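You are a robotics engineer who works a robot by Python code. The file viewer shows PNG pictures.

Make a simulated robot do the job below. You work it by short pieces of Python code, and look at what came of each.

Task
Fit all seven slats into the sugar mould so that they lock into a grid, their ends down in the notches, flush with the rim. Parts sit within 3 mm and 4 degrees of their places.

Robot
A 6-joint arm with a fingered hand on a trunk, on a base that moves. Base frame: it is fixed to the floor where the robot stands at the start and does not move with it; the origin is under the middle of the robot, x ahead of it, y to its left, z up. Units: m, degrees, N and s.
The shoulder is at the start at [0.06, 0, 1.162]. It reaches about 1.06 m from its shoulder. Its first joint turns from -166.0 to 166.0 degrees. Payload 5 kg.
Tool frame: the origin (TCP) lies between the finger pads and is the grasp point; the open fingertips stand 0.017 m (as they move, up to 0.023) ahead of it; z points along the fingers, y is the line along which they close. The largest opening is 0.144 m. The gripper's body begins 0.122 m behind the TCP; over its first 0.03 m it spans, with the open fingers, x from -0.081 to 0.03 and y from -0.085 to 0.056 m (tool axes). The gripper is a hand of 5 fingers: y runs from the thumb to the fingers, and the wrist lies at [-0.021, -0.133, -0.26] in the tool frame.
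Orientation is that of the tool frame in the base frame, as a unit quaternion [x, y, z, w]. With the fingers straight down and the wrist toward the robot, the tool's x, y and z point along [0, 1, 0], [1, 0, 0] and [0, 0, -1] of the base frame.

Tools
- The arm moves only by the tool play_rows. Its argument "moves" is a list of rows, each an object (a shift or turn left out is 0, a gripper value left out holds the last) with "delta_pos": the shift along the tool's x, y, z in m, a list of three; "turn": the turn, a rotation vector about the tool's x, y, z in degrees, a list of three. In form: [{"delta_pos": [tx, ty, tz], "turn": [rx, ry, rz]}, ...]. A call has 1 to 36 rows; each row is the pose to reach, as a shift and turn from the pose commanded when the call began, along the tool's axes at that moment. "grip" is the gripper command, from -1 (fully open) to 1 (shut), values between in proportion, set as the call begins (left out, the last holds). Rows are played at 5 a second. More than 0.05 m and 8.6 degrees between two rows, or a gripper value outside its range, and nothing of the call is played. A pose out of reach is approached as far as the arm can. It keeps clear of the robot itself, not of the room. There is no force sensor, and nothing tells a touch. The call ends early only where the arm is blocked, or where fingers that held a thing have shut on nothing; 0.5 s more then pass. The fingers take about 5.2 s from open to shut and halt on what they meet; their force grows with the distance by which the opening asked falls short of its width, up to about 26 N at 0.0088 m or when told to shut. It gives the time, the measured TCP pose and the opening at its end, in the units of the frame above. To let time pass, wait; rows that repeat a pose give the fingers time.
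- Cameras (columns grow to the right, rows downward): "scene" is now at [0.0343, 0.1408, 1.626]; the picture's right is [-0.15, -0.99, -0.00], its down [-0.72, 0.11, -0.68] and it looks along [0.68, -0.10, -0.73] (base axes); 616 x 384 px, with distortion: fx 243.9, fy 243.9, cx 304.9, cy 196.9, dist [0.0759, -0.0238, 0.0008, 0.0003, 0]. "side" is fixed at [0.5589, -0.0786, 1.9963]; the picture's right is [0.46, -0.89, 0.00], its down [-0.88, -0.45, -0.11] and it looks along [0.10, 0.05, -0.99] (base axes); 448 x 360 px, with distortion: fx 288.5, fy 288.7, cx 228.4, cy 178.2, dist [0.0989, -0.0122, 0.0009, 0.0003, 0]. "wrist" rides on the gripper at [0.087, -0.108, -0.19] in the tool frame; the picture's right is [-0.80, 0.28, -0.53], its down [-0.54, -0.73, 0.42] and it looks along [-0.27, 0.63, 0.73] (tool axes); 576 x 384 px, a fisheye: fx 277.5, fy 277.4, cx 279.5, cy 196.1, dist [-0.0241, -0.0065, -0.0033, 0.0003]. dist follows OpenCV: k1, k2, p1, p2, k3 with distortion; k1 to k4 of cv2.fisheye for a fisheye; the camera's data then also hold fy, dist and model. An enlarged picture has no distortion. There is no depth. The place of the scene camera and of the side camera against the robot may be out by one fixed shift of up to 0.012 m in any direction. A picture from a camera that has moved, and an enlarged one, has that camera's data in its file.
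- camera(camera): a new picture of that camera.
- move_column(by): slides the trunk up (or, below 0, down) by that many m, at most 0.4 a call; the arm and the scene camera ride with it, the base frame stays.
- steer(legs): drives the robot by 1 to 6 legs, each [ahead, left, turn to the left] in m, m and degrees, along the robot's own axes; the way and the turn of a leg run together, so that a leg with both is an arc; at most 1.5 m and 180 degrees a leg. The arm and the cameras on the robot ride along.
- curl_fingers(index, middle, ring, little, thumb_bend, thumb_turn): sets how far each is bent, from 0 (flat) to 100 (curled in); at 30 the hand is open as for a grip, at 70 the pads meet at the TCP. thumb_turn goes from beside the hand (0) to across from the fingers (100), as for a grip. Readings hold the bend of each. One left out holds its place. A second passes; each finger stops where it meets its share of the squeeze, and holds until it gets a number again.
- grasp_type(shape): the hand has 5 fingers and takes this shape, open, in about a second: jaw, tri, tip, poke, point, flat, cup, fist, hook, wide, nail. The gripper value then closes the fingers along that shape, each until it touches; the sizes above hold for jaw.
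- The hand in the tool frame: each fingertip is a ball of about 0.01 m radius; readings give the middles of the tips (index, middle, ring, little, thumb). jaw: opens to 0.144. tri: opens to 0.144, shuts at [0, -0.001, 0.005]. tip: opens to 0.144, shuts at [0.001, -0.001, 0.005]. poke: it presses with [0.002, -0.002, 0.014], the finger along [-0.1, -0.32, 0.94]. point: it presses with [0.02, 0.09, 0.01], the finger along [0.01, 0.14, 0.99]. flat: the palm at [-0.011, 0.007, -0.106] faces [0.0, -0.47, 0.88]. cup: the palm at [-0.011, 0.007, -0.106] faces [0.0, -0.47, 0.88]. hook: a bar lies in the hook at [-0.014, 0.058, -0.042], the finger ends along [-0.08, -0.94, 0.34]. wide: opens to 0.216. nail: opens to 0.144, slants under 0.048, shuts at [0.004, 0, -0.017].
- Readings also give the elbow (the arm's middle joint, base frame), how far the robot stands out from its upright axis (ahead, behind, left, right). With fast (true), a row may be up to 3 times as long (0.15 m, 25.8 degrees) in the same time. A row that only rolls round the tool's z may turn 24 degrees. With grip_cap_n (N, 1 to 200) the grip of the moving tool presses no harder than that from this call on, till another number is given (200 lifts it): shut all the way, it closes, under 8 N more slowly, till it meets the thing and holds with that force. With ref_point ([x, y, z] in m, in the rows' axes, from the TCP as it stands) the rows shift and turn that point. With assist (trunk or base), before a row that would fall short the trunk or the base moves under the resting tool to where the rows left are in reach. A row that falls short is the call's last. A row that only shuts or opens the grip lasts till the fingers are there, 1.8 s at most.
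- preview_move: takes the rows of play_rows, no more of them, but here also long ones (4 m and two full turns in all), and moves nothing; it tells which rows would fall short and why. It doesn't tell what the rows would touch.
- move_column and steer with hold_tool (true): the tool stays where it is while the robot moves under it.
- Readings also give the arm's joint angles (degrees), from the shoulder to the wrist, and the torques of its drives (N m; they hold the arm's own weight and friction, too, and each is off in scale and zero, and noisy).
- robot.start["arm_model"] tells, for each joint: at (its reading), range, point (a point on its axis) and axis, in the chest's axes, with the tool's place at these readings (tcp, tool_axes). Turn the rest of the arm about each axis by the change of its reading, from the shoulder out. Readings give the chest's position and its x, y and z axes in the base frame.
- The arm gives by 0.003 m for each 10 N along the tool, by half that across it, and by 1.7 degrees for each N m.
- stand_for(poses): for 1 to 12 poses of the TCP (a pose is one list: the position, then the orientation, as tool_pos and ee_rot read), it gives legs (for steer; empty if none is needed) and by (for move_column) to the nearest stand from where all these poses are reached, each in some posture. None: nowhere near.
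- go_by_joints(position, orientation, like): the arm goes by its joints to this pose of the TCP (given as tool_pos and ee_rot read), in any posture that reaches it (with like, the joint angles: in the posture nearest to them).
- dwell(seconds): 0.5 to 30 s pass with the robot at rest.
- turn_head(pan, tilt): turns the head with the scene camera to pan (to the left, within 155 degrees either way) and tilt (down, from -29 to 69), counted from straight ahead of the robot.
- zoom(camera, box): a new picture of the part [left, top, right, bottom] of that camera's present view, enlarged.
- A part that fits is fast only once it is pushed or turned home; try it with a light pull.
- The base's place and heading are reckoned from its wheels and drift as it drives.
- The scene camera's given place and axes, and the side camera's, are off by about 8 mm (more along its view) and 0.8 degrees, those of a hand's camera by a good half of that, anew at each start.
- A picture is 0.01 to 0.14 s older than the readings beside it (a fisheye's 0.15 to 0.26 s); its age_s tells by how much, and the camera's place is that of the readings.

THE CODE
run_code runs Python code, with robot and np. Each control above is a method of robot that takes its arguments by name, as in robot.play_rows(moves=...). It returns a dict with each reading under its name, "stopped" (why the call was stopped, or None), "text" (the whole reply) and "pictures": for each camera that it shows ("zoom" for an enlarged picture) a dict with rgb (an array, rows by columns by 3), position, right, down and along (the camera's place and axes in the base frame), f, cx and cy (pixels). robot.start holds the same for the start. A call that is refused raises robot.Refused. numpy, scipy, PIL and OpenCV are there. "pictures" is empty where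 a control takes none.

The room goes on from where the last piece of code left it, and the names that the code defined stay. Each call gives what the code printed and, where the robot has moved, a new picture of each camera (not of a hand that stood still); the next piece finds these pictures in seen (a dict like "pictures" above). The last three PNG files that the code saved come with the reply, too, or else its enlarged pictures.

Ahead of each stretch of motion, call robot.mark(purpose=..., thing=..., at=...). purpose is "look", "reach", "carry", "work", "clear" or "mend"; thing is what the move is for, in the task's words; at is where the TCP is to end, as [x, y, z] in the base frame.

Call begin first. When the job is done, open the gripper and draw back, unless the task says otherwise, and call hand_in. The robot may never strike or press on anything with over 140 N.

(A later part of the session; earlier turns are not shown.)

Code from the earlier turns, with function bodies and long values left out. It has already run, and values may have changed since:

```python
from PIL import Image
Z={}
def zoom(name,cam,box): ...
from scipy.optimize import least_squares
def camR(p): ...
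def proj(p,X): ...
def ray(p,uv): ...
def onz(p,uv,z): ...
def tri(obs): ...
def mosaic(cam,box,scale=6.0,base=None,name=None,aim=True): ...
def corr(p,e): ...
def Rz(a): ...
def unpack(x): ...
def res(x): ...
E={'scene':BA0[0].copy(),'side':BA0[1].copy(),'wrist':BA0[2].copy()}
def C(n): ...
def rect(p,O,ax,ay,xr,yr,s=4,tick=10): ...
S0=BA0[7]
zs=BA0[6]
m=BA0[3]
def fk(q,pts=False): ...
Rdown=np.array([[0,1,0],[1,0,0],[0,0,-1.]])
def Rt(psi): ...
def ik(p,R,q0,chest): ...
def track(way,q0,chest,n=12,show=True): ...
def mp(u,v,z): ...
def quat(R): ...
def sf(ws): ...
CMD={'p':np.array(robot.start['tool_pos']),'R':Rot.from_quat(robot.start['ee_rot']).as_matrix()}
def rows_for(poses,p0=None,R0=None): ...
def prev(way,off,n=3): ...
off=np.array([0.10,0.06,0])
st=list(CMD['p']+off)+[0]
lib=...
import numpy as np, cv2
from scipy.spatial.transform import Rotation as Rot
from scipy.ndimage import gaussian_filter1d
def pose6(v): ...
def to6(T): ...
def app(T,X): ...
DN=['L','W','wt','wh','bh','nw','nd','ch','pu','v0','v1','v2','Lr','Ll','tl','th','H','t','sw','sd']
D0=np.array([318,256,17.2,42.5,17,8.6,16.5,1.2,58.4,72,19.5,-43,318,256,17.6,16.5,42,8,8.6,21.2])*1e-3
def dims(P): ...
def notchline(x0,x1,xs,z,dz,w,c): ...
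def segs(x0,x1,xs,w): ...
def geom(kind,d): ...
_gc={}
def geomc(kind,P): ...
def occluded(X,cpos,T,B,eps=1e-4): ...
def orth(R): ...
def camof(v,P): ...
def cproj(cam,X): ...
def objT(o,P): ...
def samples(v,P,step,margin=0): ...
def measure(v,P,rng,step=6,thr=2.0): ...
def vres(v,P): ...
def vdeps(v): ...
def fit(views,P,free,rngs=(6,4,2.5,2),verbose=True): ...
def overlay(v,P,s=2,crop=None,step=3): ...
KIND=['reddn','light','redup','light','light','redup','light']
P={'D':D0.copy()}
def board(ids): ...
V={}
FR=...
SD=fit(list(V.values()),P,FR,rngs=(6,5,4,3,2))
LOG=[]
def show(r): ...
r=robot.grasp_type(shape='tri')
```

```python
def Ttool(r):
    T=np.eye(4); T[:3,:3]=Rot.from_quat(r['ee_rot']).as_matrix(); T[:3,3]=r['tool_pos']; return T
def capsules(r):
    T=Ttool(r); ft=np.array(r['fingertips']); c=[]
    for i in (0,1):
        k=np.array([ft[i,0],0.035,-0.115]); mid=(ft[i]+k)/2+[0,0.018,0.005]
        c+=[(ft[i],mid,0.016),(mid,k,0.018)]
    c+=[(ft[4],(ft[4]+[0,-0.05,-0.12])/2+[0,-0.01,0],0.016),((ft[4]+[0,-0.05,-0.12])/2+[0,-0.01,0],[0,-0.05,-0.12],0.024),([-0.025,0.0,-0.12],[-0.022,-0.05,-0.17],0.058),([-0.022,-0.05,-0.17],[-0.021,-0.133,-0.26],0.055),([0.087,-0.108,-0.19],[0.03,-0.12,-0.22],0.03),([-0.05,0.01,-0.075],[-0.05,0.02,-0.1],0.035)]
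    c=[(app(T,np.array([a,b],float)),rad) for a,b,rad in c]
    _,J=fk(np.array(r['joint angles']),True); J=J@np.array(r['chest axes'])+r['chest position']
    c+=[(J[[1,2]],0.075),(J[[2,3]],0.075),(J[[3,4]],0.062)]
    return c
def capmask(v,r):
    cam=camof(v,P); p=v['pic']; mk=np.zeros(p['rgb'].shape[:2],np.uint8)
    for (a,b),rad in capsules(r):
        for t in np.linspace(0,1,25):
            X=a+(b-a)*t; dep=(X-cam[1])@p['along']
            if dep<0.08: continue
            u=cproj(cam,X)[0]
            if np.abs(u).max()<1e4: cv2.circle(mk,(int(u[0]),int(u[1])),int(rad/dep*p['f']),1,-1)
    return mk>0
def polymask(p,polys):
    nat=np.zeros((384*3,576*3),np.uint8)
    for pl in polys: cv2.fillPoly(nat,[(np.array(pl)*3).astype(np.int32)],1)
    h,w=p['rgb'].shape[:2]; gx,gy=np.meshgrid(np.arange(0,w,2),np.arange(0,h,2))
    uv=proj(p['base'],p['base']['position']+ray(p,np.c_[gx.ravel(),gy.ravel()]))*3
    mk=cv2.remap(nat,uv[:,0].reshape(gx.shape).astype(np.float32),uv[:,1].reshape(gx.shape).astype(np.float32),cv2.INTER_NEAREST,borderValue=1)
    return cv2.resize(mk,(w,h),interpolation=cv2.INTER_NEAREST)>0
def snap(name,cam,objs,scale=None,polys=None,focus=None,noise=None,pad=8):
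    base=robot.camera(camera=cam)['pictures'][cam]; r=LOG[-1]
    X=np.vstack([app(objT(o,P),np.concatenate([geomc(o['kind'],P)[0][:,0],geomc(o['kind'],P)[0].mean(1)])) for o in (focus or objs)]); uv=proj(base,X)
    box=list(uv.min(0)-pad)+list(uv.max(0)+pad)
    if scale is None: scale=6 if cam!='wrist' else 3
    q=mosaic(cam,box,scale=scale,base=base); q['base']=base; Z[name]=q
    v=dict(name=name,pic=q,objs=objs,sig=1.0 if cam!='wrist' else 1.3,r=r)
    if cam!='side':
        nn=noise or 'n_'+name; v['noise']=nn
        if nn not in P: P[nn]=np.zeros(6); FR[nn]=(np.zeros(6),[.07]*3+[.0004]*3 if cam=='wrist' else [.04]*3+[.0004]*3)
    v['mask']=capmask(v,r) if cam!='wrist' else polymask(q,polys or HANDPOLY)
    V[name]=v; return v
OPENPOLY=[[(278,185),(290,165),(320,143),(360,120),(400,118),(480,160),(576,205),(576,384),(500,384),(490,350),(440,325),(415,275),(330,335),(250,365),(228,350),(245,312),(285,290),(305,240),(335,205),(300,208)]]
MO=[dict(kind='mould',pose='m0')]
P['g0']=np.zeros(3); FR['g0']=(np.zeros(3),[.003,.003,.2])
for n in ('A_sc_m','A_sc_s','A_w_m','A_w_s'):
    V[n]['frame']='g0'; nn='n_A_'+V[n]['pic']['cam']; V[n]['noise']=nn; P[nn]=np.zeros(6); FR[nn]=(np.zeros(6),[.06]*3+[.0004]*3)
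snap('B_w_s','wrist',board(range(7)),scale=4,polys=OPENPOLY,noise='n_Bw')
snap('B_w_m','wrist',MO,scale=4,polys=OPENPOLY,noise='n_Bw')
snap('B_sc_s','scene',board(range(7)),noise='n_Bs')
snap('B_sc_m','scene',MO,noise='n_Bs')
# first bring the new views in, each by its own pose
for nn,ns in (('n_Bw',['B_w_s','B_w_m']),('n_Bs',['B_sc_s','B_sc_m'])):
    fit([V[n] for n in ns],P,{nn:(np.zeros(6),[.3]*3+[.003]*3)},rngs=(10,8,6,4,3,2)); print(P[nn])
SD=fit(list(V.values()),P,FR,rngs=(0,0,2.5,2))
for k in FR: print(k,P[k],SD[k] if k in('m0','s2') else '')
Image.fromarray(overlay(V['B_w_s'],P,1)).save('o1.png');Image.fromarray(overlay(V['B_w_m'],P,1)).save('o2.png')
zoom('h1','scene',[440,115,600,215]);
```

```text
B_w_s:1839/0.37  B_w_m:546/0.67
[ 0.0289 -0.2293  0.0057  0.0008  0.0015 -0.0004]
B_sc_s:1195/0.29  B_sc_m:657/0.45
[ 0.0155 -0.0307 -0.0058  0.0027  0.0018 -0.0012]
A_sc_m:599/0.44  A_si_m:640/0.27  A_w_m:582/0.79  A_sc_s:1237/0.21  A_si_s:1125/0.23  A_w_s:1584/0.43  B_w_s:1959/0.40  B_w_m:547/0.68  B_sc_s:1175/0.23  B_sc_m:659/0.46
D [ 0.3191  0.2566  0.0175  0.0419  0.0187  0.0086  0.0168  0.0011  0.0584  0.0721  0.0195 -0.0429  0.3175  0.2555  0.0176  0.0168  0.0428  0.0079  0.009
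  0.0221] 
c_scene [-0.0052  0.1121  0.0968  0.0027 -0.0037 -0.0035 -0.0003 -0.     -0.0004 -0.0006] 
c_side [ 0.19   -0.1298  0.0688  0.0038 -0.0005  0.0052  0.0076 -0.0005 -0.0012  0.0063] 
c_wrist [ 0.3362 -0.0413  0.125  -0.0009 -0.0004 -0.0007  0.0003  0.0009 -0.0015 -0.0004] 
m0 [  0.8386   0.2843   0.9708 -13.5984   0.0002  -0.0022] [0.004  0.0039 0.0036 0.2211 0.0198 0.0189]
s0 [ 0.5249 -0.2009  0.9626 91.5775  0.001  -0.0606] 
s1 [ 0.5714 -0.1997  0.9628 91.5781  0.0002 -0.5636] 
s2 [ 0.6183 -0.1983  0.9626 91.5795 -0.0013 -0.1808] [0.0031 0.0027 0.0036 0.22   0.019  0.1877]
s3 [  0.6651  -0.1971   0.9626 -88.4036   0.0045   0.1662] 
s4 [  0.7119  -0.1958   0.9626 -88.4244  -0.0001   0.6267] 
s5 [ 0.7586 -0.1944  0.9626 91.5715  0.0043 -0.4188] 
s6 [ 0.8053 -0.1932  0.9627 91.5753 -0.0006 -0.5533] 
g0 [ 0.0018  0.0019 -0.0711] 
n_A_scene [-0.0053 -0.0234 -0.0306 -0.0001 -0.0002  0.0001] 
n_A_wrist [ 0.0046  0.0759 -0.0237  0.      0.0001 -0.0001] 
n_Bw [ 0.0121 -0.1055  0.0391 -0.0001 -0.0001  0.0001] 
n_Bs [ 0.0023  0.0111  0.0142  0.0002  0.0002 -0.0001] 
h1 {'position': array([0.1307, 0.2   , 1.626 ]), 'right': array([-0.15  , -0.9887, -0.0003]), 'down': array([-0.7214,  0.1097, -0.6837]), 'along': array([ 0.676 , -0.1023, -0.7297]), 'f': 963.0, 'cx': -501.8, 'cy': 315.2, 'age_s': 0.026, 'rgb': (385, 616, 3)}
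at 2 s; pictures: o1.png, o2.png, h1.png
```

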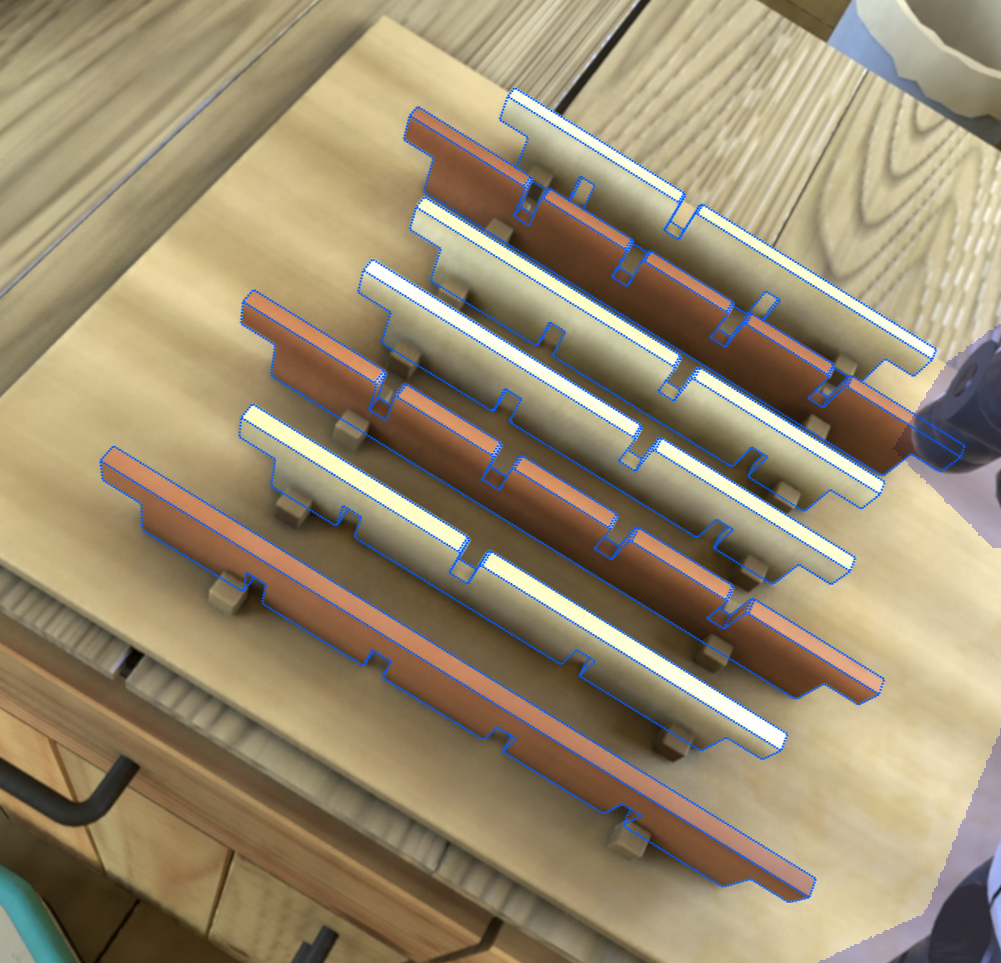

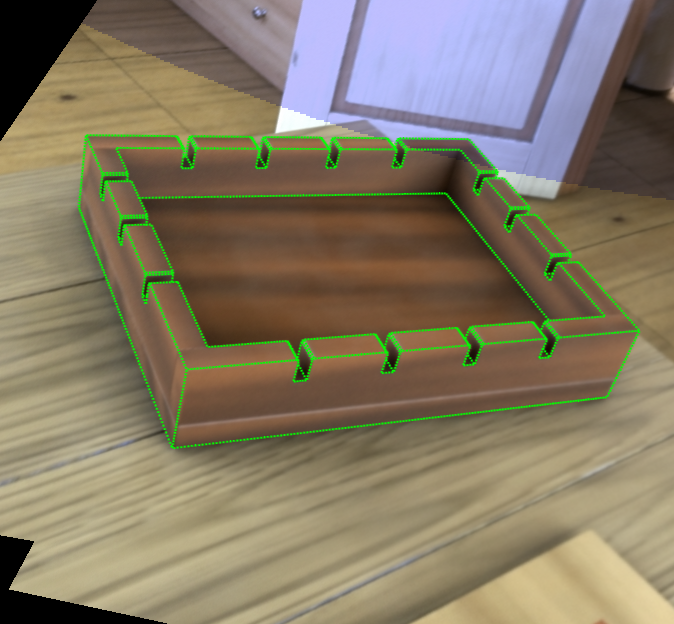

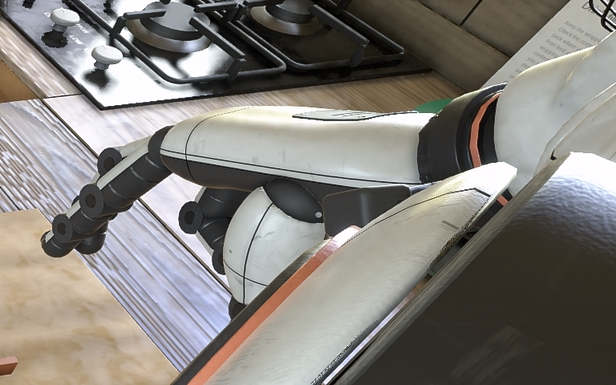

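```python
from scipy.interpolate import PchipInterpolator
CMD={'w':np.array([0.4805,-0.2754,1.1767,0.03,0,0])}
def wR(w): return Rot.from_euler('ZYX',w[3:6],degrees=True).as_matrix()@Rdown
def wT(w): T=np.eye(4);T[:3,:3]=wR(w);T[:3,3]=w[:3];return T
def Tw(T,near=None):
    w=np.r_[T[:3,3],Rot.from_matrix(T[:3,:3]@Rdown.T).as_euler('ZYX',degrees=True)]
    near=CMD['w'][3] if near is None else near; w[3]=near+(w[3]-near+180)%360-180; return w
def W6(w): w=np.array(w,float); return np.r_[w,np.zeros(6-len(w))]
def path(way,v=0.2,om=35,nmin=2,ramp=3,blend=0.03):
    """smooth rows through waypoints (corners rounded), eased at both ends"""
    W=np.array([CMD['w']]+[W6(w) for w in way]); pts=[W[0]]
    cost=lambda d: np.maximum(np.linalg.norm(d[...,:3],axis=-1)/v,np.linalg.norm(d[...,3:],axis=-1)/om)
    for i in range(1,len(W)-1):
        a,b,c=W[i-1],W[i],W[i+1]
        fa=min(.5,blend/max(np.linalg.norm((a-b)[:3]),1e-9)); fc=min(.5,blend/max(np.linalg.norm((c-b)[:3]),1e-9))
        A=b+(a-b)*fa; Cc=b+(c-b)*fc
        pts+=[(1-t)**2*A+2*t*(1-t)*b+t*t*Cc for t in np.linspace(0,1,12)]
    pts=np.array(pts+[W[-1]]); s=np.r_[0,np.cumsum(cost(np.diff(pts,axis=0))+1e-9)]
    n=max(nmin,1)
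    while True:
        k=np.arange(n)+.5; sp=np.minimum(1,np.minimum(k,n-k)/ramp)
        if sp.sum()*0.2>=s[-1]: break
        n+=1
    u=np.cumsum(sp)/sp.sum()*s[-1]
    return np.array([np.interp(u,s,pts[:,j]) for j in range(6)]).T
def mkrows(ws,w0): return rows_for([(w[:3],wR(w)) for w in ws],w0[:3],wR(w0))
def gv(w): return 1-2*w/0.144
def play(ws,check=True,**kw):
    rows=mkrows(ws,CMD['w']); assert len(rows)<=36,len(rows)
    if check:
        t=robot.preview_move(moves=rows)['text']; assert t.startswith('every row is in reach'),t
    r=robot.play_rows(moves=rows,**kw); CMD['w']=np.array(ws[-1]); show(r); LOG[-1]['cmd']=CMD['w'].copy()
    d=Tw(Ttool(r))-CMD['w']; print('   rows',len(rows),'read-cmd mm',(d[:3]*1e3).round(1),'deg',d[3:].round(2))
    extra=[l for l in r['text'].split('\n') if l.split(':')[0] not in r]
    if extra: print('   ',extra)
    return r
s=P['s2']
r=play(path([[s[0],s[1],1.04,s[3]-90],[s[0],s[1],0.994,s[3]-90]],nmin=20),grip=gv(0.024))
```

```text
t 7.6 stopped None pos [0.6184, -0.1973, 0.9938] ypr [1.46 0.08 0.24] w 0.0241
   tips [[0.013, 0.022, 0.0059], [-0.0132, 0.0223, 0.006], [-0.0345, -0.0099, -0.0801], [-0.0513, -0.012, -0.0882], [-0.0003, -0.0242, 0.0035]] bend [63.0, 64.0, 95.0, 96.0, 63.0, 100.0]
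   q [40.7, 10.6, 0.0, 121.8, 45.7, 34.7, -95.3] tq [0.64, -22.78, 0.69, -14.66, 1.29, 0.44, -0.23] chest [0.0961, 0.0584, 1.162]
   rows 20 read-cmd mm [ 0.1  1.  -0.2] deg [-0.12  0.08  0.24]
at 8 s; pictures: scene, wrist, side
```

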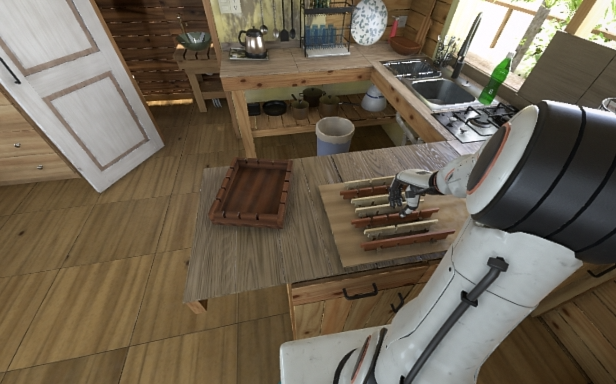

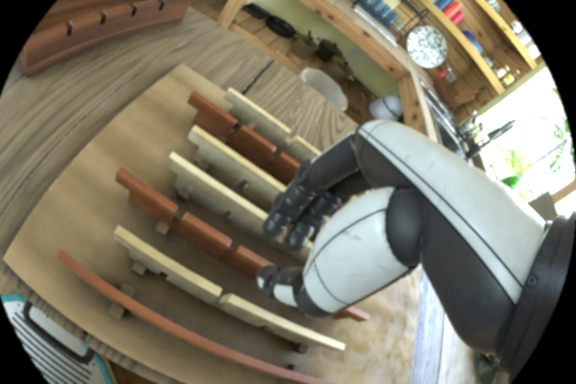

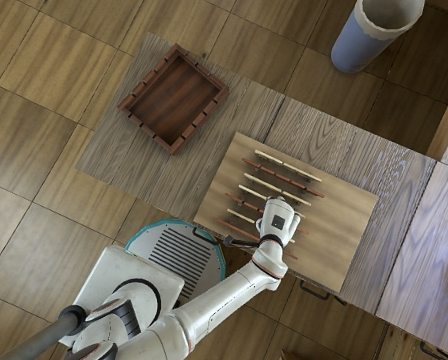

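```python
HANDPOLY=[[(256,228),(268,200),(295,163),(350,128),(372,114),(402,118),(480,160),(576,205),(576,384),(500,384),(490,352),(445,330),(415,275),(335,320),(300,320),(268,303),(251,280),(258,262),(280,255),(262,242)]]
def bring(vs,rngs=(10,8,6,4,3,2)):
    nn=vs[0]['noise']; fit(vs,P,{nn:(np.zeros(6),[.3]*3+[.003]*3)},rngs=rngs); print(nn,P[nn])
v=snap('C_w_s','wrist',board(range(7)),scale=2.5,focus=board([1,2,3,4,5,6])); bring([v])
v2=snap('C_sc_s','scene',board(range(7))); bring([v2])
SD=fit(list(V.values()),P,FR,rngs=(0,0,2.5,2))
for k in FR: print(k,P[k],SD[k] if k in('m0','s2') else '')
def tipsdraw(im,v,s,r=None,off=(0,0)):
    r=r or v['r']; cam=camof(v,P); X=app(Ttool(r),np.array(r['fingertips'])[[0,1,4]])
    for x in X:
        u=(cproj(cam,x)[0]+.5)*s-.5-np.array(off); rad=0.01/np.linalg.norm(x-cam[1])*v['pic']['f']*s
        cv2.circle(im,(int(u[0]*16),int(u[1]*16)),int(rad*16),(255,0,255),1,cv2.LINE_AA,4)
    return im
Image.fromarray(tipsdraw(overlay(v,P,1),v,1)).save('o1.png');Image.fromarray(tipsdraw(overlay(v2,P,1.5),v2,1.5)).save('o2.png')
```

```text
C_w_s:1367/0.48
n_C_w_s [ 0.1004 -0.1224  0.0119  0.0024  0.0017 -0.0041]
C_sc_s:831/0.21
n_C_sc_s [ 0.0326 -0.0029  0.0017  0.0004  0.0007 -0.0002]
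A_sc_m:595/0.44  A_si_m:636/0.33  A_w_m:577/0.79  A_sc_s:1271/0.20  A_si_s:1166/0.22  A_w_s:1583/0.43  B_w_s:1958/0.41  B_w_m:545/0.69  B_sc_s:1210/0.21  B_sc_m:661/0.49  C_w_s:1367/0.46  C_sc_s:833/0.20
D [ 0.3242  0.2606  0.0177  0.0425  0.0191  0.0088  0.0171  0.0012  0.0594  0.0733  0.0198 -0.0435  0.3226  0.2596  0.0179  0.017   0.0436  0.008   0.0092
  0.0225] 
c_scene [-0.0245  0.1761  0.1382 -0.0028 -0.0028 -0.0088 -0.0011  0.0005  0.0004 -0.0001] 
c_side [ 0.1879 -0.0995  0.1168  0.0031 -0.0029 -0.001   0.0047 -0.001   0.0008  0.0064] 
c_wrist [ 0.3543  0.0156  0.1792 -0.0004  0.0005 -0.0017  0.0024  0.0025 -0.0009 -0.0007] 
m0 [  0.8465   0.2912   0.9645 -13.6465   0.0004  -0.0028] [0.003  0.0029 0.003  0.1684 0.0196 0.0188]
s0 [ 0.5273 -0.2014  0.9559 91.5167  0.0021 -0.2392] 
s1 [ 0.5746 -0.2002  0.9563 91.5185  0.0025 -0.5193] 
s2 [ 0.6222 -0.1989  0.9561 91.5258 -0.0012 -0.3118] [0.0029 0.0026 0.003  0.1684 0.0186 0.1507]
s3 [  0.6697  -0.1976   0.9561 -88.4612   0.0056   0.2255] 
s4 [  0.7172  -0.1964   0.9562 -88.4815   0.0011   0.2544] 
s5 [ 0.7647 -0.195   0.9561 91.5138  0.004  -0.5647] 
s6 [ 0.8122 -0.1939  0.9562 91.517  -0.0015 -0.6212] 
g0 [ 0.0005  0.0011 -0.0802] 
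n_A_scene [-0.0111 -0.0326 -0.0335 -0.0001 -0.0002  0.    ] 
n_A_wrist [-0.0034  0.0842 -0.0232 -0.      0.0002  0.    ] 
n_Bw [-0.0052 -0.0936  0.0452 -0.0001 -0.0003  0.0003] 
n_Bs [0.0027 0.0088 0.0149 0.0001 0.0001 0.0001] 
n_C_w_s [ 0.0292 -0.0202 -0.0039  0.0001  0.0001 -0.0003] 
n_C_sc_s [ 0.0021  0.0068  0.0009  0.0001  0.0001 -0.0001]
at 8 s; pictures: o1.png, o2.png
```

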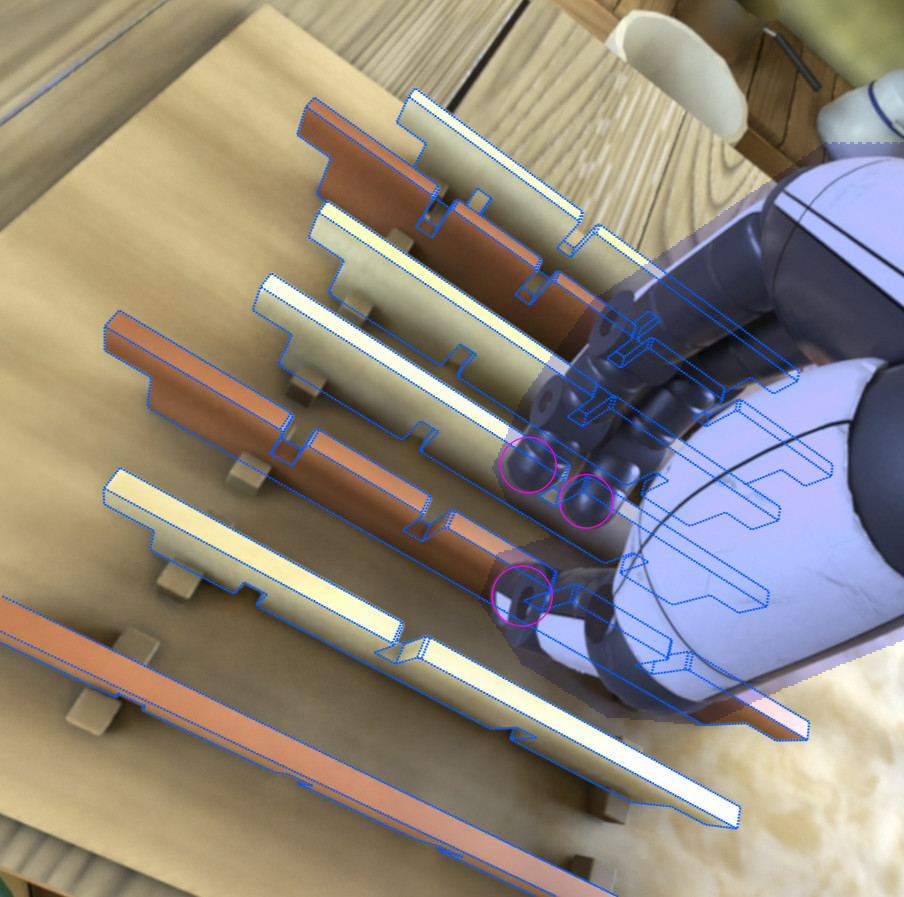

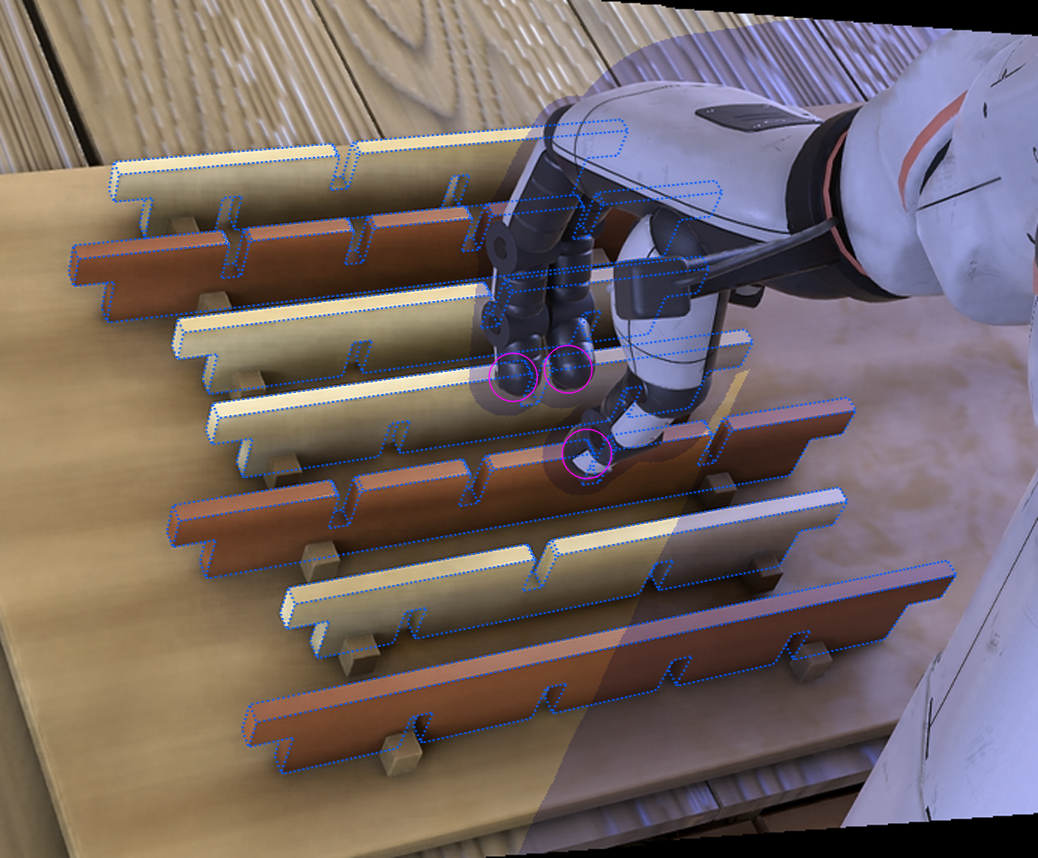

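```python
def tri2(obs,x0):
    s=least_squares(lambda X:np.concatenate([cproj(camof(v,P),X)[0]-uv for v,uv in obs]),x0,x_scale=1e-3); return s.x,s.fun
Ti=np.linalg.inv(Ttool(LOG[-1]))
for nm,a,b in (('DIP',(547,402),(490,319)),('PIP',(614,322),(500,246))):
    X,f=tri2([(V['C_w_s'],np.array(a)),(V['C_sc_s'],np.array(b)/1.5)],LOG[-1]['tool_pos']); print(nm,app(Ti,X[None])*1e3,f)
q=mosaic('wrist',[245,170,345,320],scale=6); vv=dict(V['C_w_s'],pic=q,mask=None); Ctips=vv
g=lambda im:(255*(im/255.)**0.6).astype(np.uint8)
Image.fromarray(tipsdraw(g(q['rgb']),vv,1)).save('o1.png')
im=cv2.resize(V['C_sc_s']['pic']['rgb'],None,fx=5,fy=5,interpolation=cv2.INTER_CUBIC)
Image.fromarray(tipsdraw(g(im),V['C_sc_s'],5)[950:1700,1550:2400]).save('o2.png')
X=app(Ttool(LOG[-1]),np.array(LOG[-1]['fingertips'])[[0,1,4]])
print(cproj(camof(vv,P),X),(cproj(camof(V['C_sc_s'],P),X)+.5)*5-.5-[1550,950])
```

```text
DIP [[20.2365 39.3238 -9.1339]] [ 0.9752 -1.4543  0.3678  3.0831]
PIP [[ 24.5253  45.7569 -49.8177]] [-0.5093  0.2328  0.4836 -1.0229]
[[163.7738 360.0008]
 [301.0198 445.4874]
 [149.9877 670.3106]] [[160.3464 307.3533]
 [343.6385 280.6002]
 [405.7496 562.8138]]
at 8 s; pictures: o1.png, o2.png
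```

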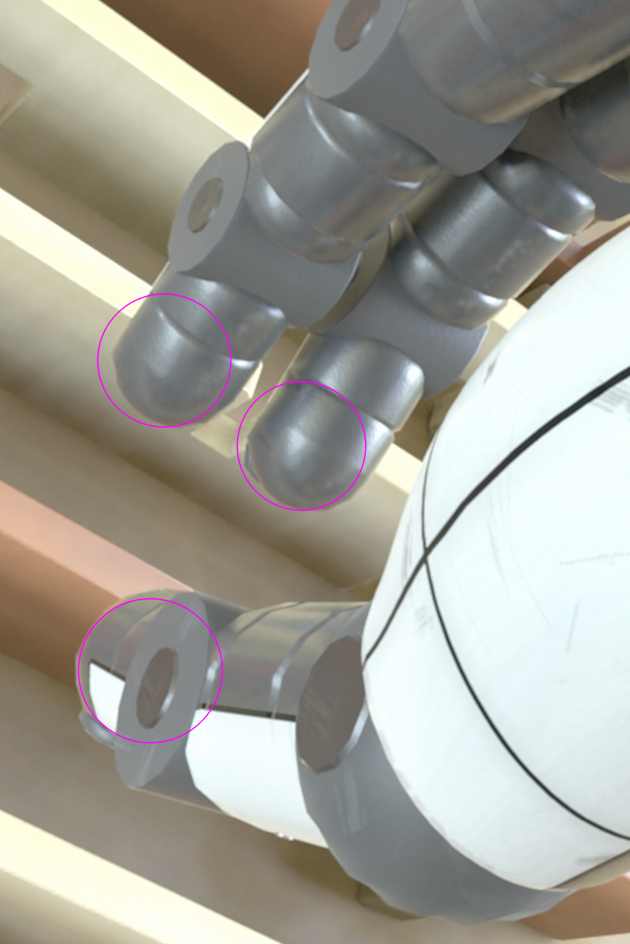

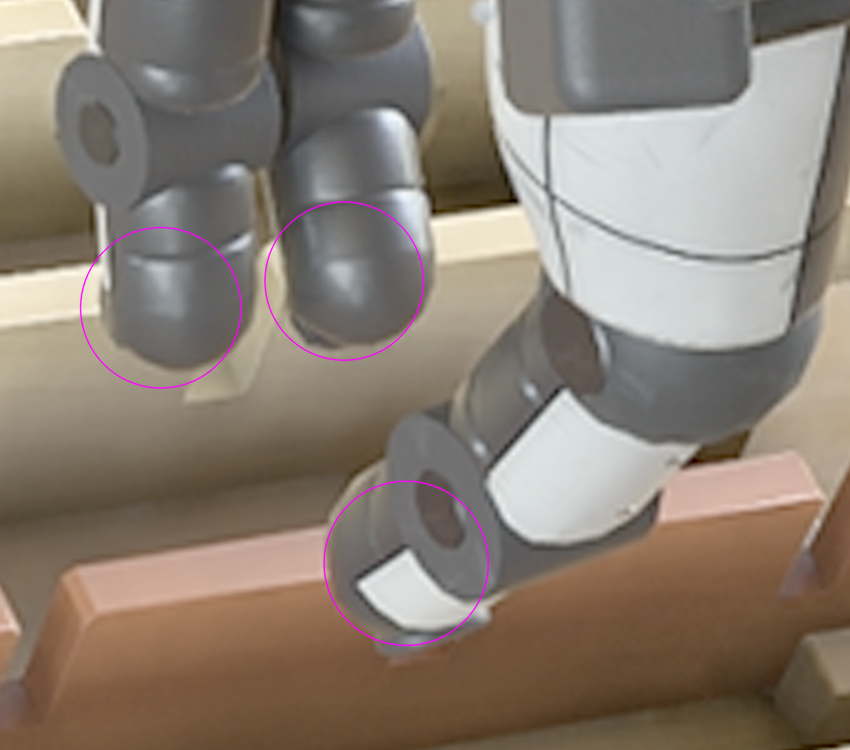

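```python
lib2=r'''
_vres0=vres; _measure0=measure
def vres(v,P):
    if 'X' in v: return (cproj(camof(v,P),v['X'])-v['uv']).ravel()*v['k']
    return _vres0(v,P)
def measure(v,P,rng,**kw):
    if 'X' in v: v['M']=[dict(w=np.ones(v['uv'].size)/0.3)]; return
    return _measure0(v,P,rng,**kw)
'''
exec(lib2)
def sc5(uv): return (np.array(uv,float)+[1550,950]+.5)/5-.5
Xt=app(Ttool(LOG[-1]),np.array(LOG[-1]['fingertips'])[[0,1]])
V['C_tw']=dict(name='C_tw',pic=Ctips['pic'],objs=[],X=Xt,uv=np.array([(170,366),(305,451.)]),k=0.3/4)
V['C_ts']=dict(name='C_ts',pic=V['C_sc_s']['pic'],objs=[],noise='n_C_sc_s',X=Xt,uv=sc5([(177,297),(357,273)]),k=0.3/1.2)
SD=fit(list(V.values()),P,FR,rngs=(0,0,0))
for k in ('c_wrist','c_scene','c_side','m0','s2'): print(k,P[k],SD[k])
for nm,a,b in (('DIP',(205,205),(99,131)),('thumb IP',(158,686),(440,508))):
    X,f=tri2([(Ctips,np.array(a)),(V['C_sc_s'],sc5(b))],LOG[-1]['tool_pos']); print(nm,app(Ti,X[None])*1e3,f)
print('slat in tool',to6(Ti@pose6(P['s2'])))
```

```text
Traceback (most recent call last):
  File "code18", line 16, in <module>
    SD=fit(list(V.values()),P,FR,rngs=(0,0,0))
KeyError: 'M'
at 8 s; pictures: none, as the robot has not moved
```

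```python
for n in ('C_tw','C_ts'): measure(V[n],P,1)
SD=fit(list(V.values()),P,FR,rngs=(0,0,0))
for k in ('c_wrist','c_scene','c_side','m0','s2'): print(k,P[k],SD[k])
for nm,a,b in (('DIP',(205,205),(99,131)),('thumb IP',(158,686),(440,508))):
    X,f=tri2([(Ctips,np.array(a)),(V['C_sc_s'],sc5(b))],LOG[-1]['tool_pos']); print(nm,app(Ti,X[None])*1e3,f)
print('slat in tool',to6(Ti@pose6(P['s2'])))
```

```text
A_sc_m:595/0.45  A_si_m:636/0.33  A_w_m:577/0.79  A_sc_s:1271/0.21  A_si_s:1166/0.22  A_w_s:1583/0.42  B_w_s:1958/0.41  B_w_m:545/0.69  B_sc_s:1210/0.21  B_sc_m:661/0.50  C_w_s:1367/0.46  C_sc_s:833/0.20  C_tw:4/0.12  C_ts:4/0.24
c_wrist [ 0.3846 -0.009   0.1294 -0.0014  0.0002  0.      0.0022  0.0025 -0.0009 -0.0006] [0.1144 0.1204 0.1218 0.0005 0.0007 0.0026 0.0015 0.0018 0.0016 0.0006]
c_scene [-0.0377  0.135   0.0914 -0.0034 -0.002  -0.0075 -0.0012  0.0006  0.0005 -0.0001] [0.1553 0.1207 0.119  0.0018 0.0011 0.0039 0.0032 0.0011 0.0027 0.0022]
c_side [ 0.185  -0.1086  0.0537  0.003  -0.004  -0.0004  0.0053 -0.0008  0.0009  0.0064] [0.1036 0.0939 0.1564 0.003  0.0025 0.0065 0.0061 0.0026 0.0025 0.0039]
m0 [  0.8472   0.2926   0.9625 -13.5826   0.0014  -0.0032] [0.0022 0.0017 0.0021 0.1582 0.0196 0.0188]
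s2 [ 0.6233 -0.1981  0.954  91.589  -0.0012 -0.3008] [0.0015 0.0011 0.002  0.1583 0.0186 0.1499]
DIP [[ 25.123   32.6115 -15.8445]] [ 0.0591 -0.0867  0.0597  0.4615]
thumb IP [[ 12.6907 -38.3447 -25.6223]] [-0.0271 -0.0425  0.2473  0.068 ]
slat in tool [ -0.0011   0.0049   0.0397  -0.1302  -0.2431 179.6218]
at 8 s; pictures: none, as the robot has not moved
```

```python
TILT=-4.6; G=np.array([0,0,0.0047])
def grasp_w(s6,psi,depth=0.011,along=0.0):
    w=np.r_[0,0,0,psi,TILT,0]; w[:3]=app(pose6(s6),np.array([[along,0,-depth]]))[0]-wR(w)@G; return w
wg=grasp_w(P['s2'],P['s2'][3]-90); wg[1]-=0.0006; print(wg)
up=lambda w,h: np.array(w)+[0,0,h,0,0,0]
r=play(path([up(wg,0.03),wg],v=0.07,om=15,blend=0.008,ramp=2),grip=gv(0.019))
r=play([wg],grip=1)
```

```text
[ 0.623  -0.1987  0.9477  1.589  -4.6     0.    ]
t 9.0 stopped None pos [0.6228, -0.198, 0.9469] ypr [ 1.55 -4.46 -0.14] w 0.0177
   tips [[0.0118, 0.0189, 0.0068], [-0.0118, 0.019, 0.0048], [-0.0349, -0.0101, -0.0779], [-0.0512, -0.0109, -0.0883], [-0.0003, -0.0209, 0.0046]] bend [65.0, 65.0, 95.0, 96.0, 65.0, 100.0]
   q [42.0, 15.7, 0.0, 125.4, 69.8, 32.1, -120.2] tq [0.88, -24.07, 0.64, -13.8, 1.43, 1.16, -0.23] chest [0.0968, 0.0587, 1.1628]
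   rows 6 read-cmd mm [-0.2  0.7 -0.8] deg [-0.04  0.14 -0.14]
t 10.5 stopped None pos [0.6228, -0.1978, 0.947] ypr [ 1.55 -4.46 -0.14] w 0.0022
   tips [[0.0122, 0.0102, 0.0056], [-0.0125, 0.0107, 0.0055], [-0.0347, -0.0098, -0.086], [-0.0512, -0.0093, -0.0955], [-0.0001, -0.0115, 0.0037]] bend [69.0, 70.0, 99.0, 100.0, 69.0, 100.0]
   q [42.0, 15.7, 0.0, 125.5, 69.8, 32.1, -120.2] tq [1.09, -23.23, 0.89, -14.43, 1.23, 1.33, -0.23] chest [0.0968, 0.0587, 1.1628]
   rows 1 read-cmd mm [-0.2  0.9 -0.7] deg [-0.04  0.14 -0.14]
at 11 s; pictures: scene, wrist, side
```

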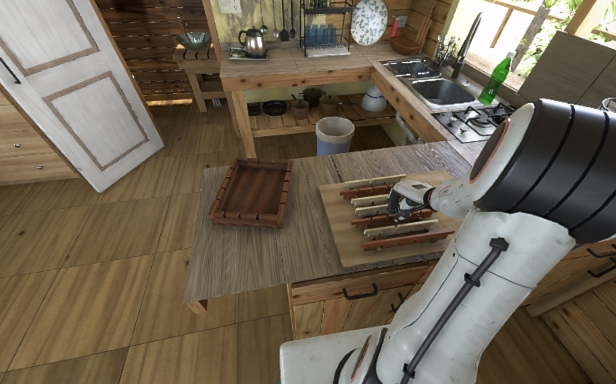

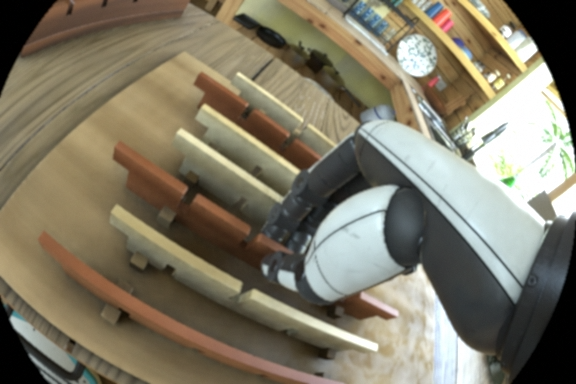

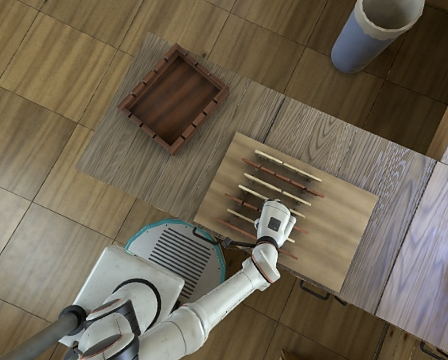

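```python
HANDPOLY=[[(256,228),(268,200),(295,163),(350,128),(372,114),(402,118),(480,160),(576,205),(576,384),(500,384),(490,352),(445,330),(415,275),(335,310),(300,310),(268,290),(255,270),(258,255),(256,242)]]
def held(i,tag,T=None):
    return dict(kind=KIND[i],pose=tag)
P['h2_D']=P['s2'].copy(); FR['h2_D']=(P['s2'].copy(),[.01,.01,.01,3,3,6])
ob=board([0,1,3,4,5,6])+[held(2,'h2_D')]
v=snap('D_w','wrist',ob,scale=2.5,focus=ob[1:]); bring([v])
v2=snap('D_sc','scene',ob); bring([v2])
fit([v,v2],P,{k:FR[k] for k in ('h2_D',)},rngs=(8,6,4,3,2))
print(P['h2_D'],P['s2'])
Image.fromarray(tipsdraw(overlay(v,P,1),v,1)).save('o1.png');Image.fromarray(tipsdraw(overlay(v2,P,1.5),v2,1.5)).save('o2.png')
q=mosaic('wrist',[245,190,335,300],scale=6); vv=dict(v,pic=q,mask=None)
Image.fromarray(tipsdraw(g(q['rgb']),vv,1)).save('o3.png')
```

```text
D_w:1476/0.62
n_D_w [-0.0956  0.0926  0.1018  0.0005 -0.0008 -0.0024]
D_sc:851/0.26
n_D_sc [-0.0287  0.007   0.0265 -0.     -0.0006 -0.0002]
D_w:1560/0.47  D_sc:846/0.21
[ 0.6226 -0.1982  0.9546 92.0131  0.0622 -1.254 ] [ 0.6233 -0.1981  0.954  91.589  -0.0012 -0.3008]
at 11 s; pictures: o1.png, o2.png, o3.png
```

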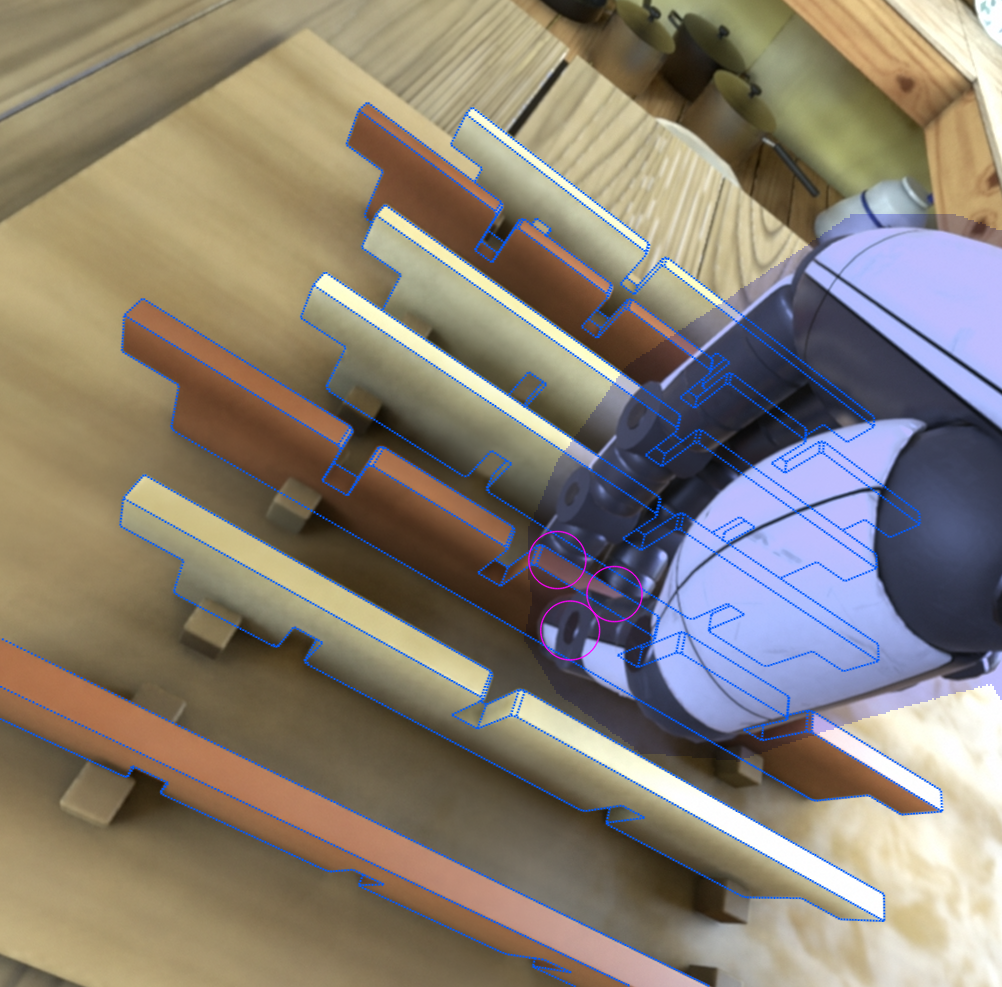

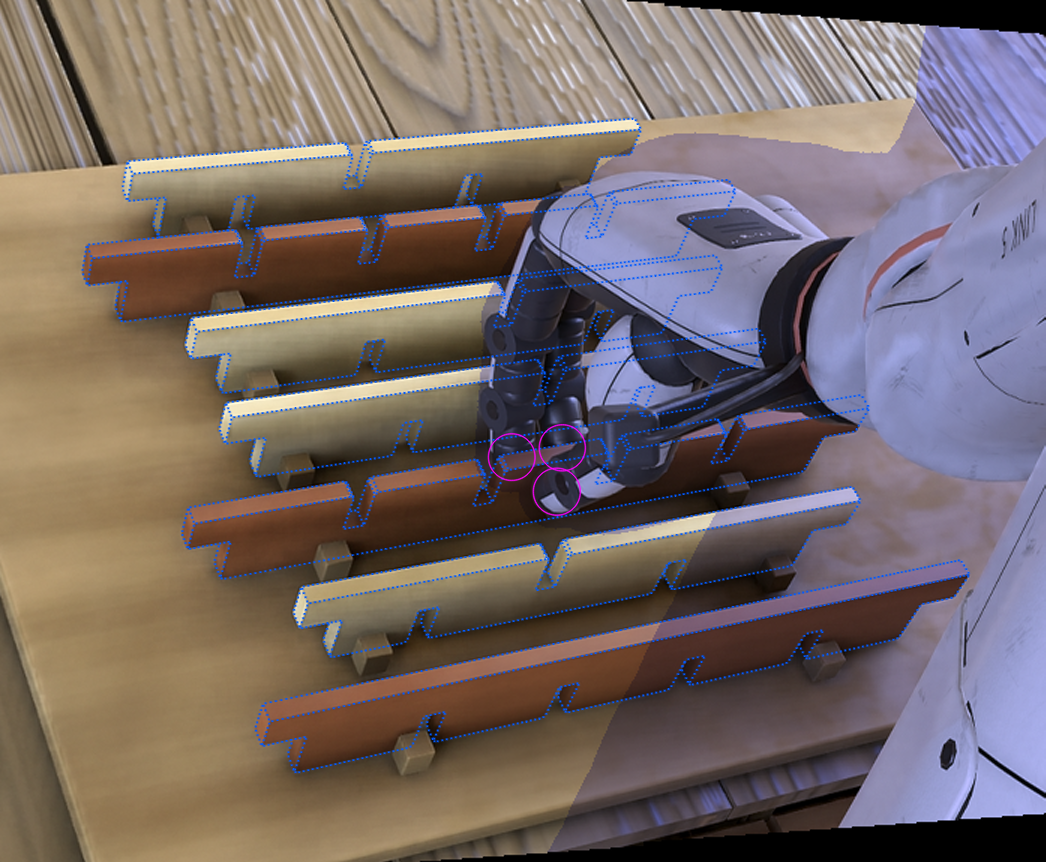

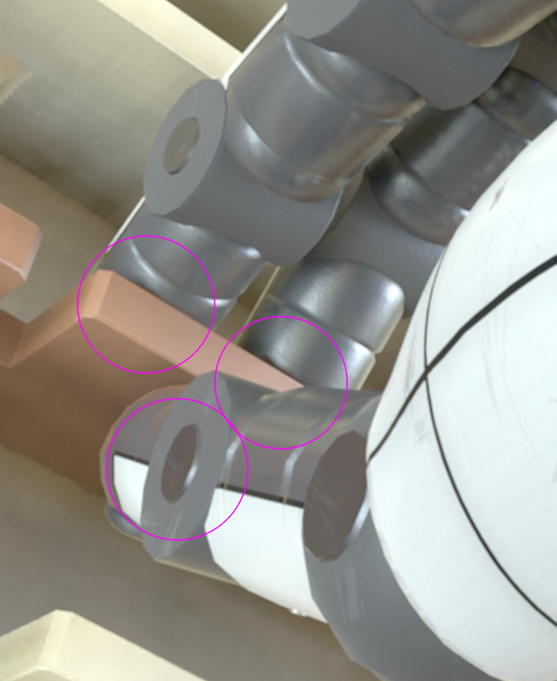

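```python
SD=fit(list(V.values()),P,FR,rngs=(0,0,0),verbose=False)
for k in ('c_wrist','m0','s2','h2_D','n_D_w','n_C_w_s','D'): print(k,P[k])
def slotT(i,P=P):
    """final pose of slat i in the mould frame"""
    d=dims(P); k,j=SLOT[i]
    return pose6([0,d['v%d'%j],0,180,0,0]) if k=='v' else pose6([j*d['pu'],0,0,90,0,0])
SLOT={2:('v',0),5:('v',2),0:('v',1),6:('u',1.5),4:('u',0.5),3:('u',-0.5),1:('u',-1.5)}
def lift(h): T=np.eye(4);T[2,3]=h;return T
inh=np.linalg.inv(wT(CMD['w']))@pose6(P['h2_D'])
wp=Tw(pose6(P['m0'])@lift(0.0436+0.012)@slotT(2)@np.linalg.inv(inh)); print(wp)
robot.mark(purpose='carry',thing='first long slat with its slots up',at=[float(a) for a in up(wp,-0.055)[:3]])
ws=path([up(CMD['w'],0.095),up(wp,0.025),wp],v=0.2,om=35,blend=0.04,ramp=4)
r=play(ws)
```

```text
c_wrist [ 0.3237  0.0398  0.1841 -0.0015 -0.0002 -0.0002  0.0016  0.002  -0.0011 -0.0007]
m0 [  0.8499   0.2942   0.9609 -13.6455   0.0017  -0.004 ]
s2 [ 0.6243 -0.1987  0.9524 91.5283 -0.     -0.2838]
h2_D [ 0.6237 -0.1988  0.9529 91.9729  0.084  -1.273 ]
n_D_w [-0.0285  0.0571  0.0657  0.0002 -0.0003 -0.0011]
n_C_w_s [ 0.043  -0.0613 -0.0273 -0.0002  0.0002  0.0008]
D [ 0.3261  0.2621  0.0178  0.0428  0.0192  0.0088  0.0172  0.0013  0.0597  0.0737  0.02   -0.0438  0.3245  0.2612  0.0179  0.0171  0.0438  0.008   0.0093
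  0.0226]
[ 0.8669  0.3651  1.0114 75.9644 -3.3224  0.0773]
t 16.1 stopped None pos [0.8683, 0.3655, 1.0113] ypr [76.09 -3.33  0.18] w 0.0022
   tips [[0.0122, 0.0102, 0.0056], [-0.0125, 0.0107, 0.0055], [-0.0364, -0.0069, -0.0938], [-0.0524, -0.008, -0.0999], [-0.0001, -0.0115, 0.0037]] bend [69.0, 70.0, 100.0, 100.0, 69.0, 100.0]
   q [-12.5, 53.4, 0.0, 52.7, 22.0, 71.4, -100.1] tq [1.05, -40.48, 0.64, -17.96, 2.63, 0.56, -0.25] chest [0.0985, 0.0604, 1.1616]
   rows 22 read-cmd mm [ 1.4  0.4 -0.1] deg [ 0.12 -0.01  0.1 ]
at 16 s; pictures: scene, wrist, side
```

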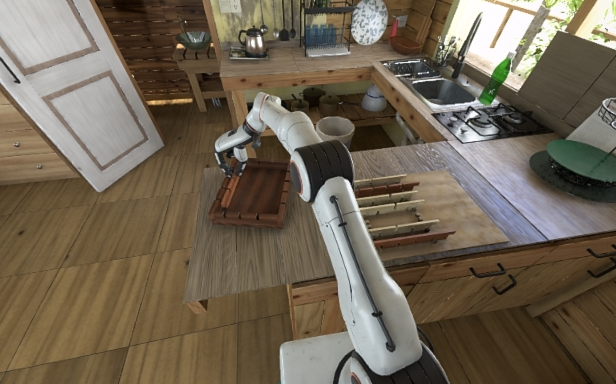

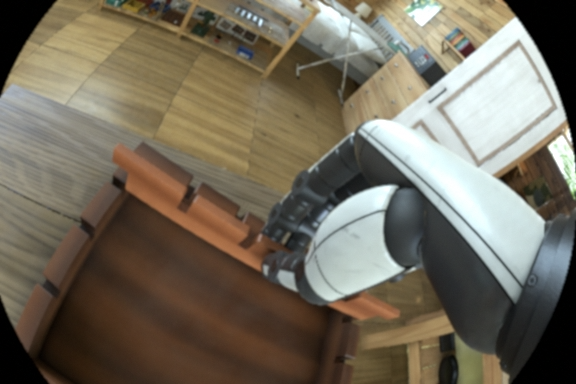

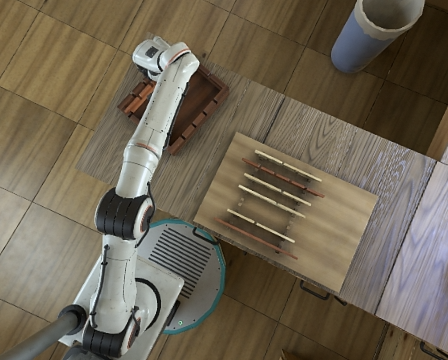

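```python
def Tsm(r): return Ttool(r)
P['h2_E']=to6(Ttool(LOG[-1])@np.linalg.inv(Ttool(V['D_w']['r']))@pose6(P['h2_D'])); FR['h2_E']=(P['h2_E'].copy(),[.01,.01,.01,3,3,6])
ob=MO+[held(2,'h2_E')]
vs=[snap('E_w','wrist',ob,scale=2.5),snap('E_sc','scene',ob),snap('E_si','side',ob)]
def only(v,idx):
    return dict(v,objs=[dict(o,skip=(j not in idx)) for j,o in enumerate(v['objs'])])
for v in vs[:2]: bring([only(v,[0])],rngs=(12,10,8,6,4,3,2))
fit(vs,P,{'h2_E':FR['h2_E']},rngs=(10,8,6,4,3,2))
print(to6(np.linalg.inv(pose6(P['m0'])@slotT(2))@pose6(P['h2_E'])))
for v,s,n in zip(vs,(1,1.5,1.3),('o1','o2','o3')): Image.fromarray(overlay(v,P,s)).save(n+'.png')
```

```text
E_w:555/0.59
n_E_w [-0.179   0.0036 -0.1756  0.0018  0.0019 -0.0021]
E_sc:418/0.44
n_E_sc [ 0.0003  0.0275 -0.0325 -0.0001 -0.     -0.0004]
E_w:845/0.65  E_sc:510/0.57  E_si:360/0.42
[-0.0035  0.0016  0.0562  0.6176  0.3916 -0.0344]
at 16 s; pictures: o1.png, o2.png, o3.png
```

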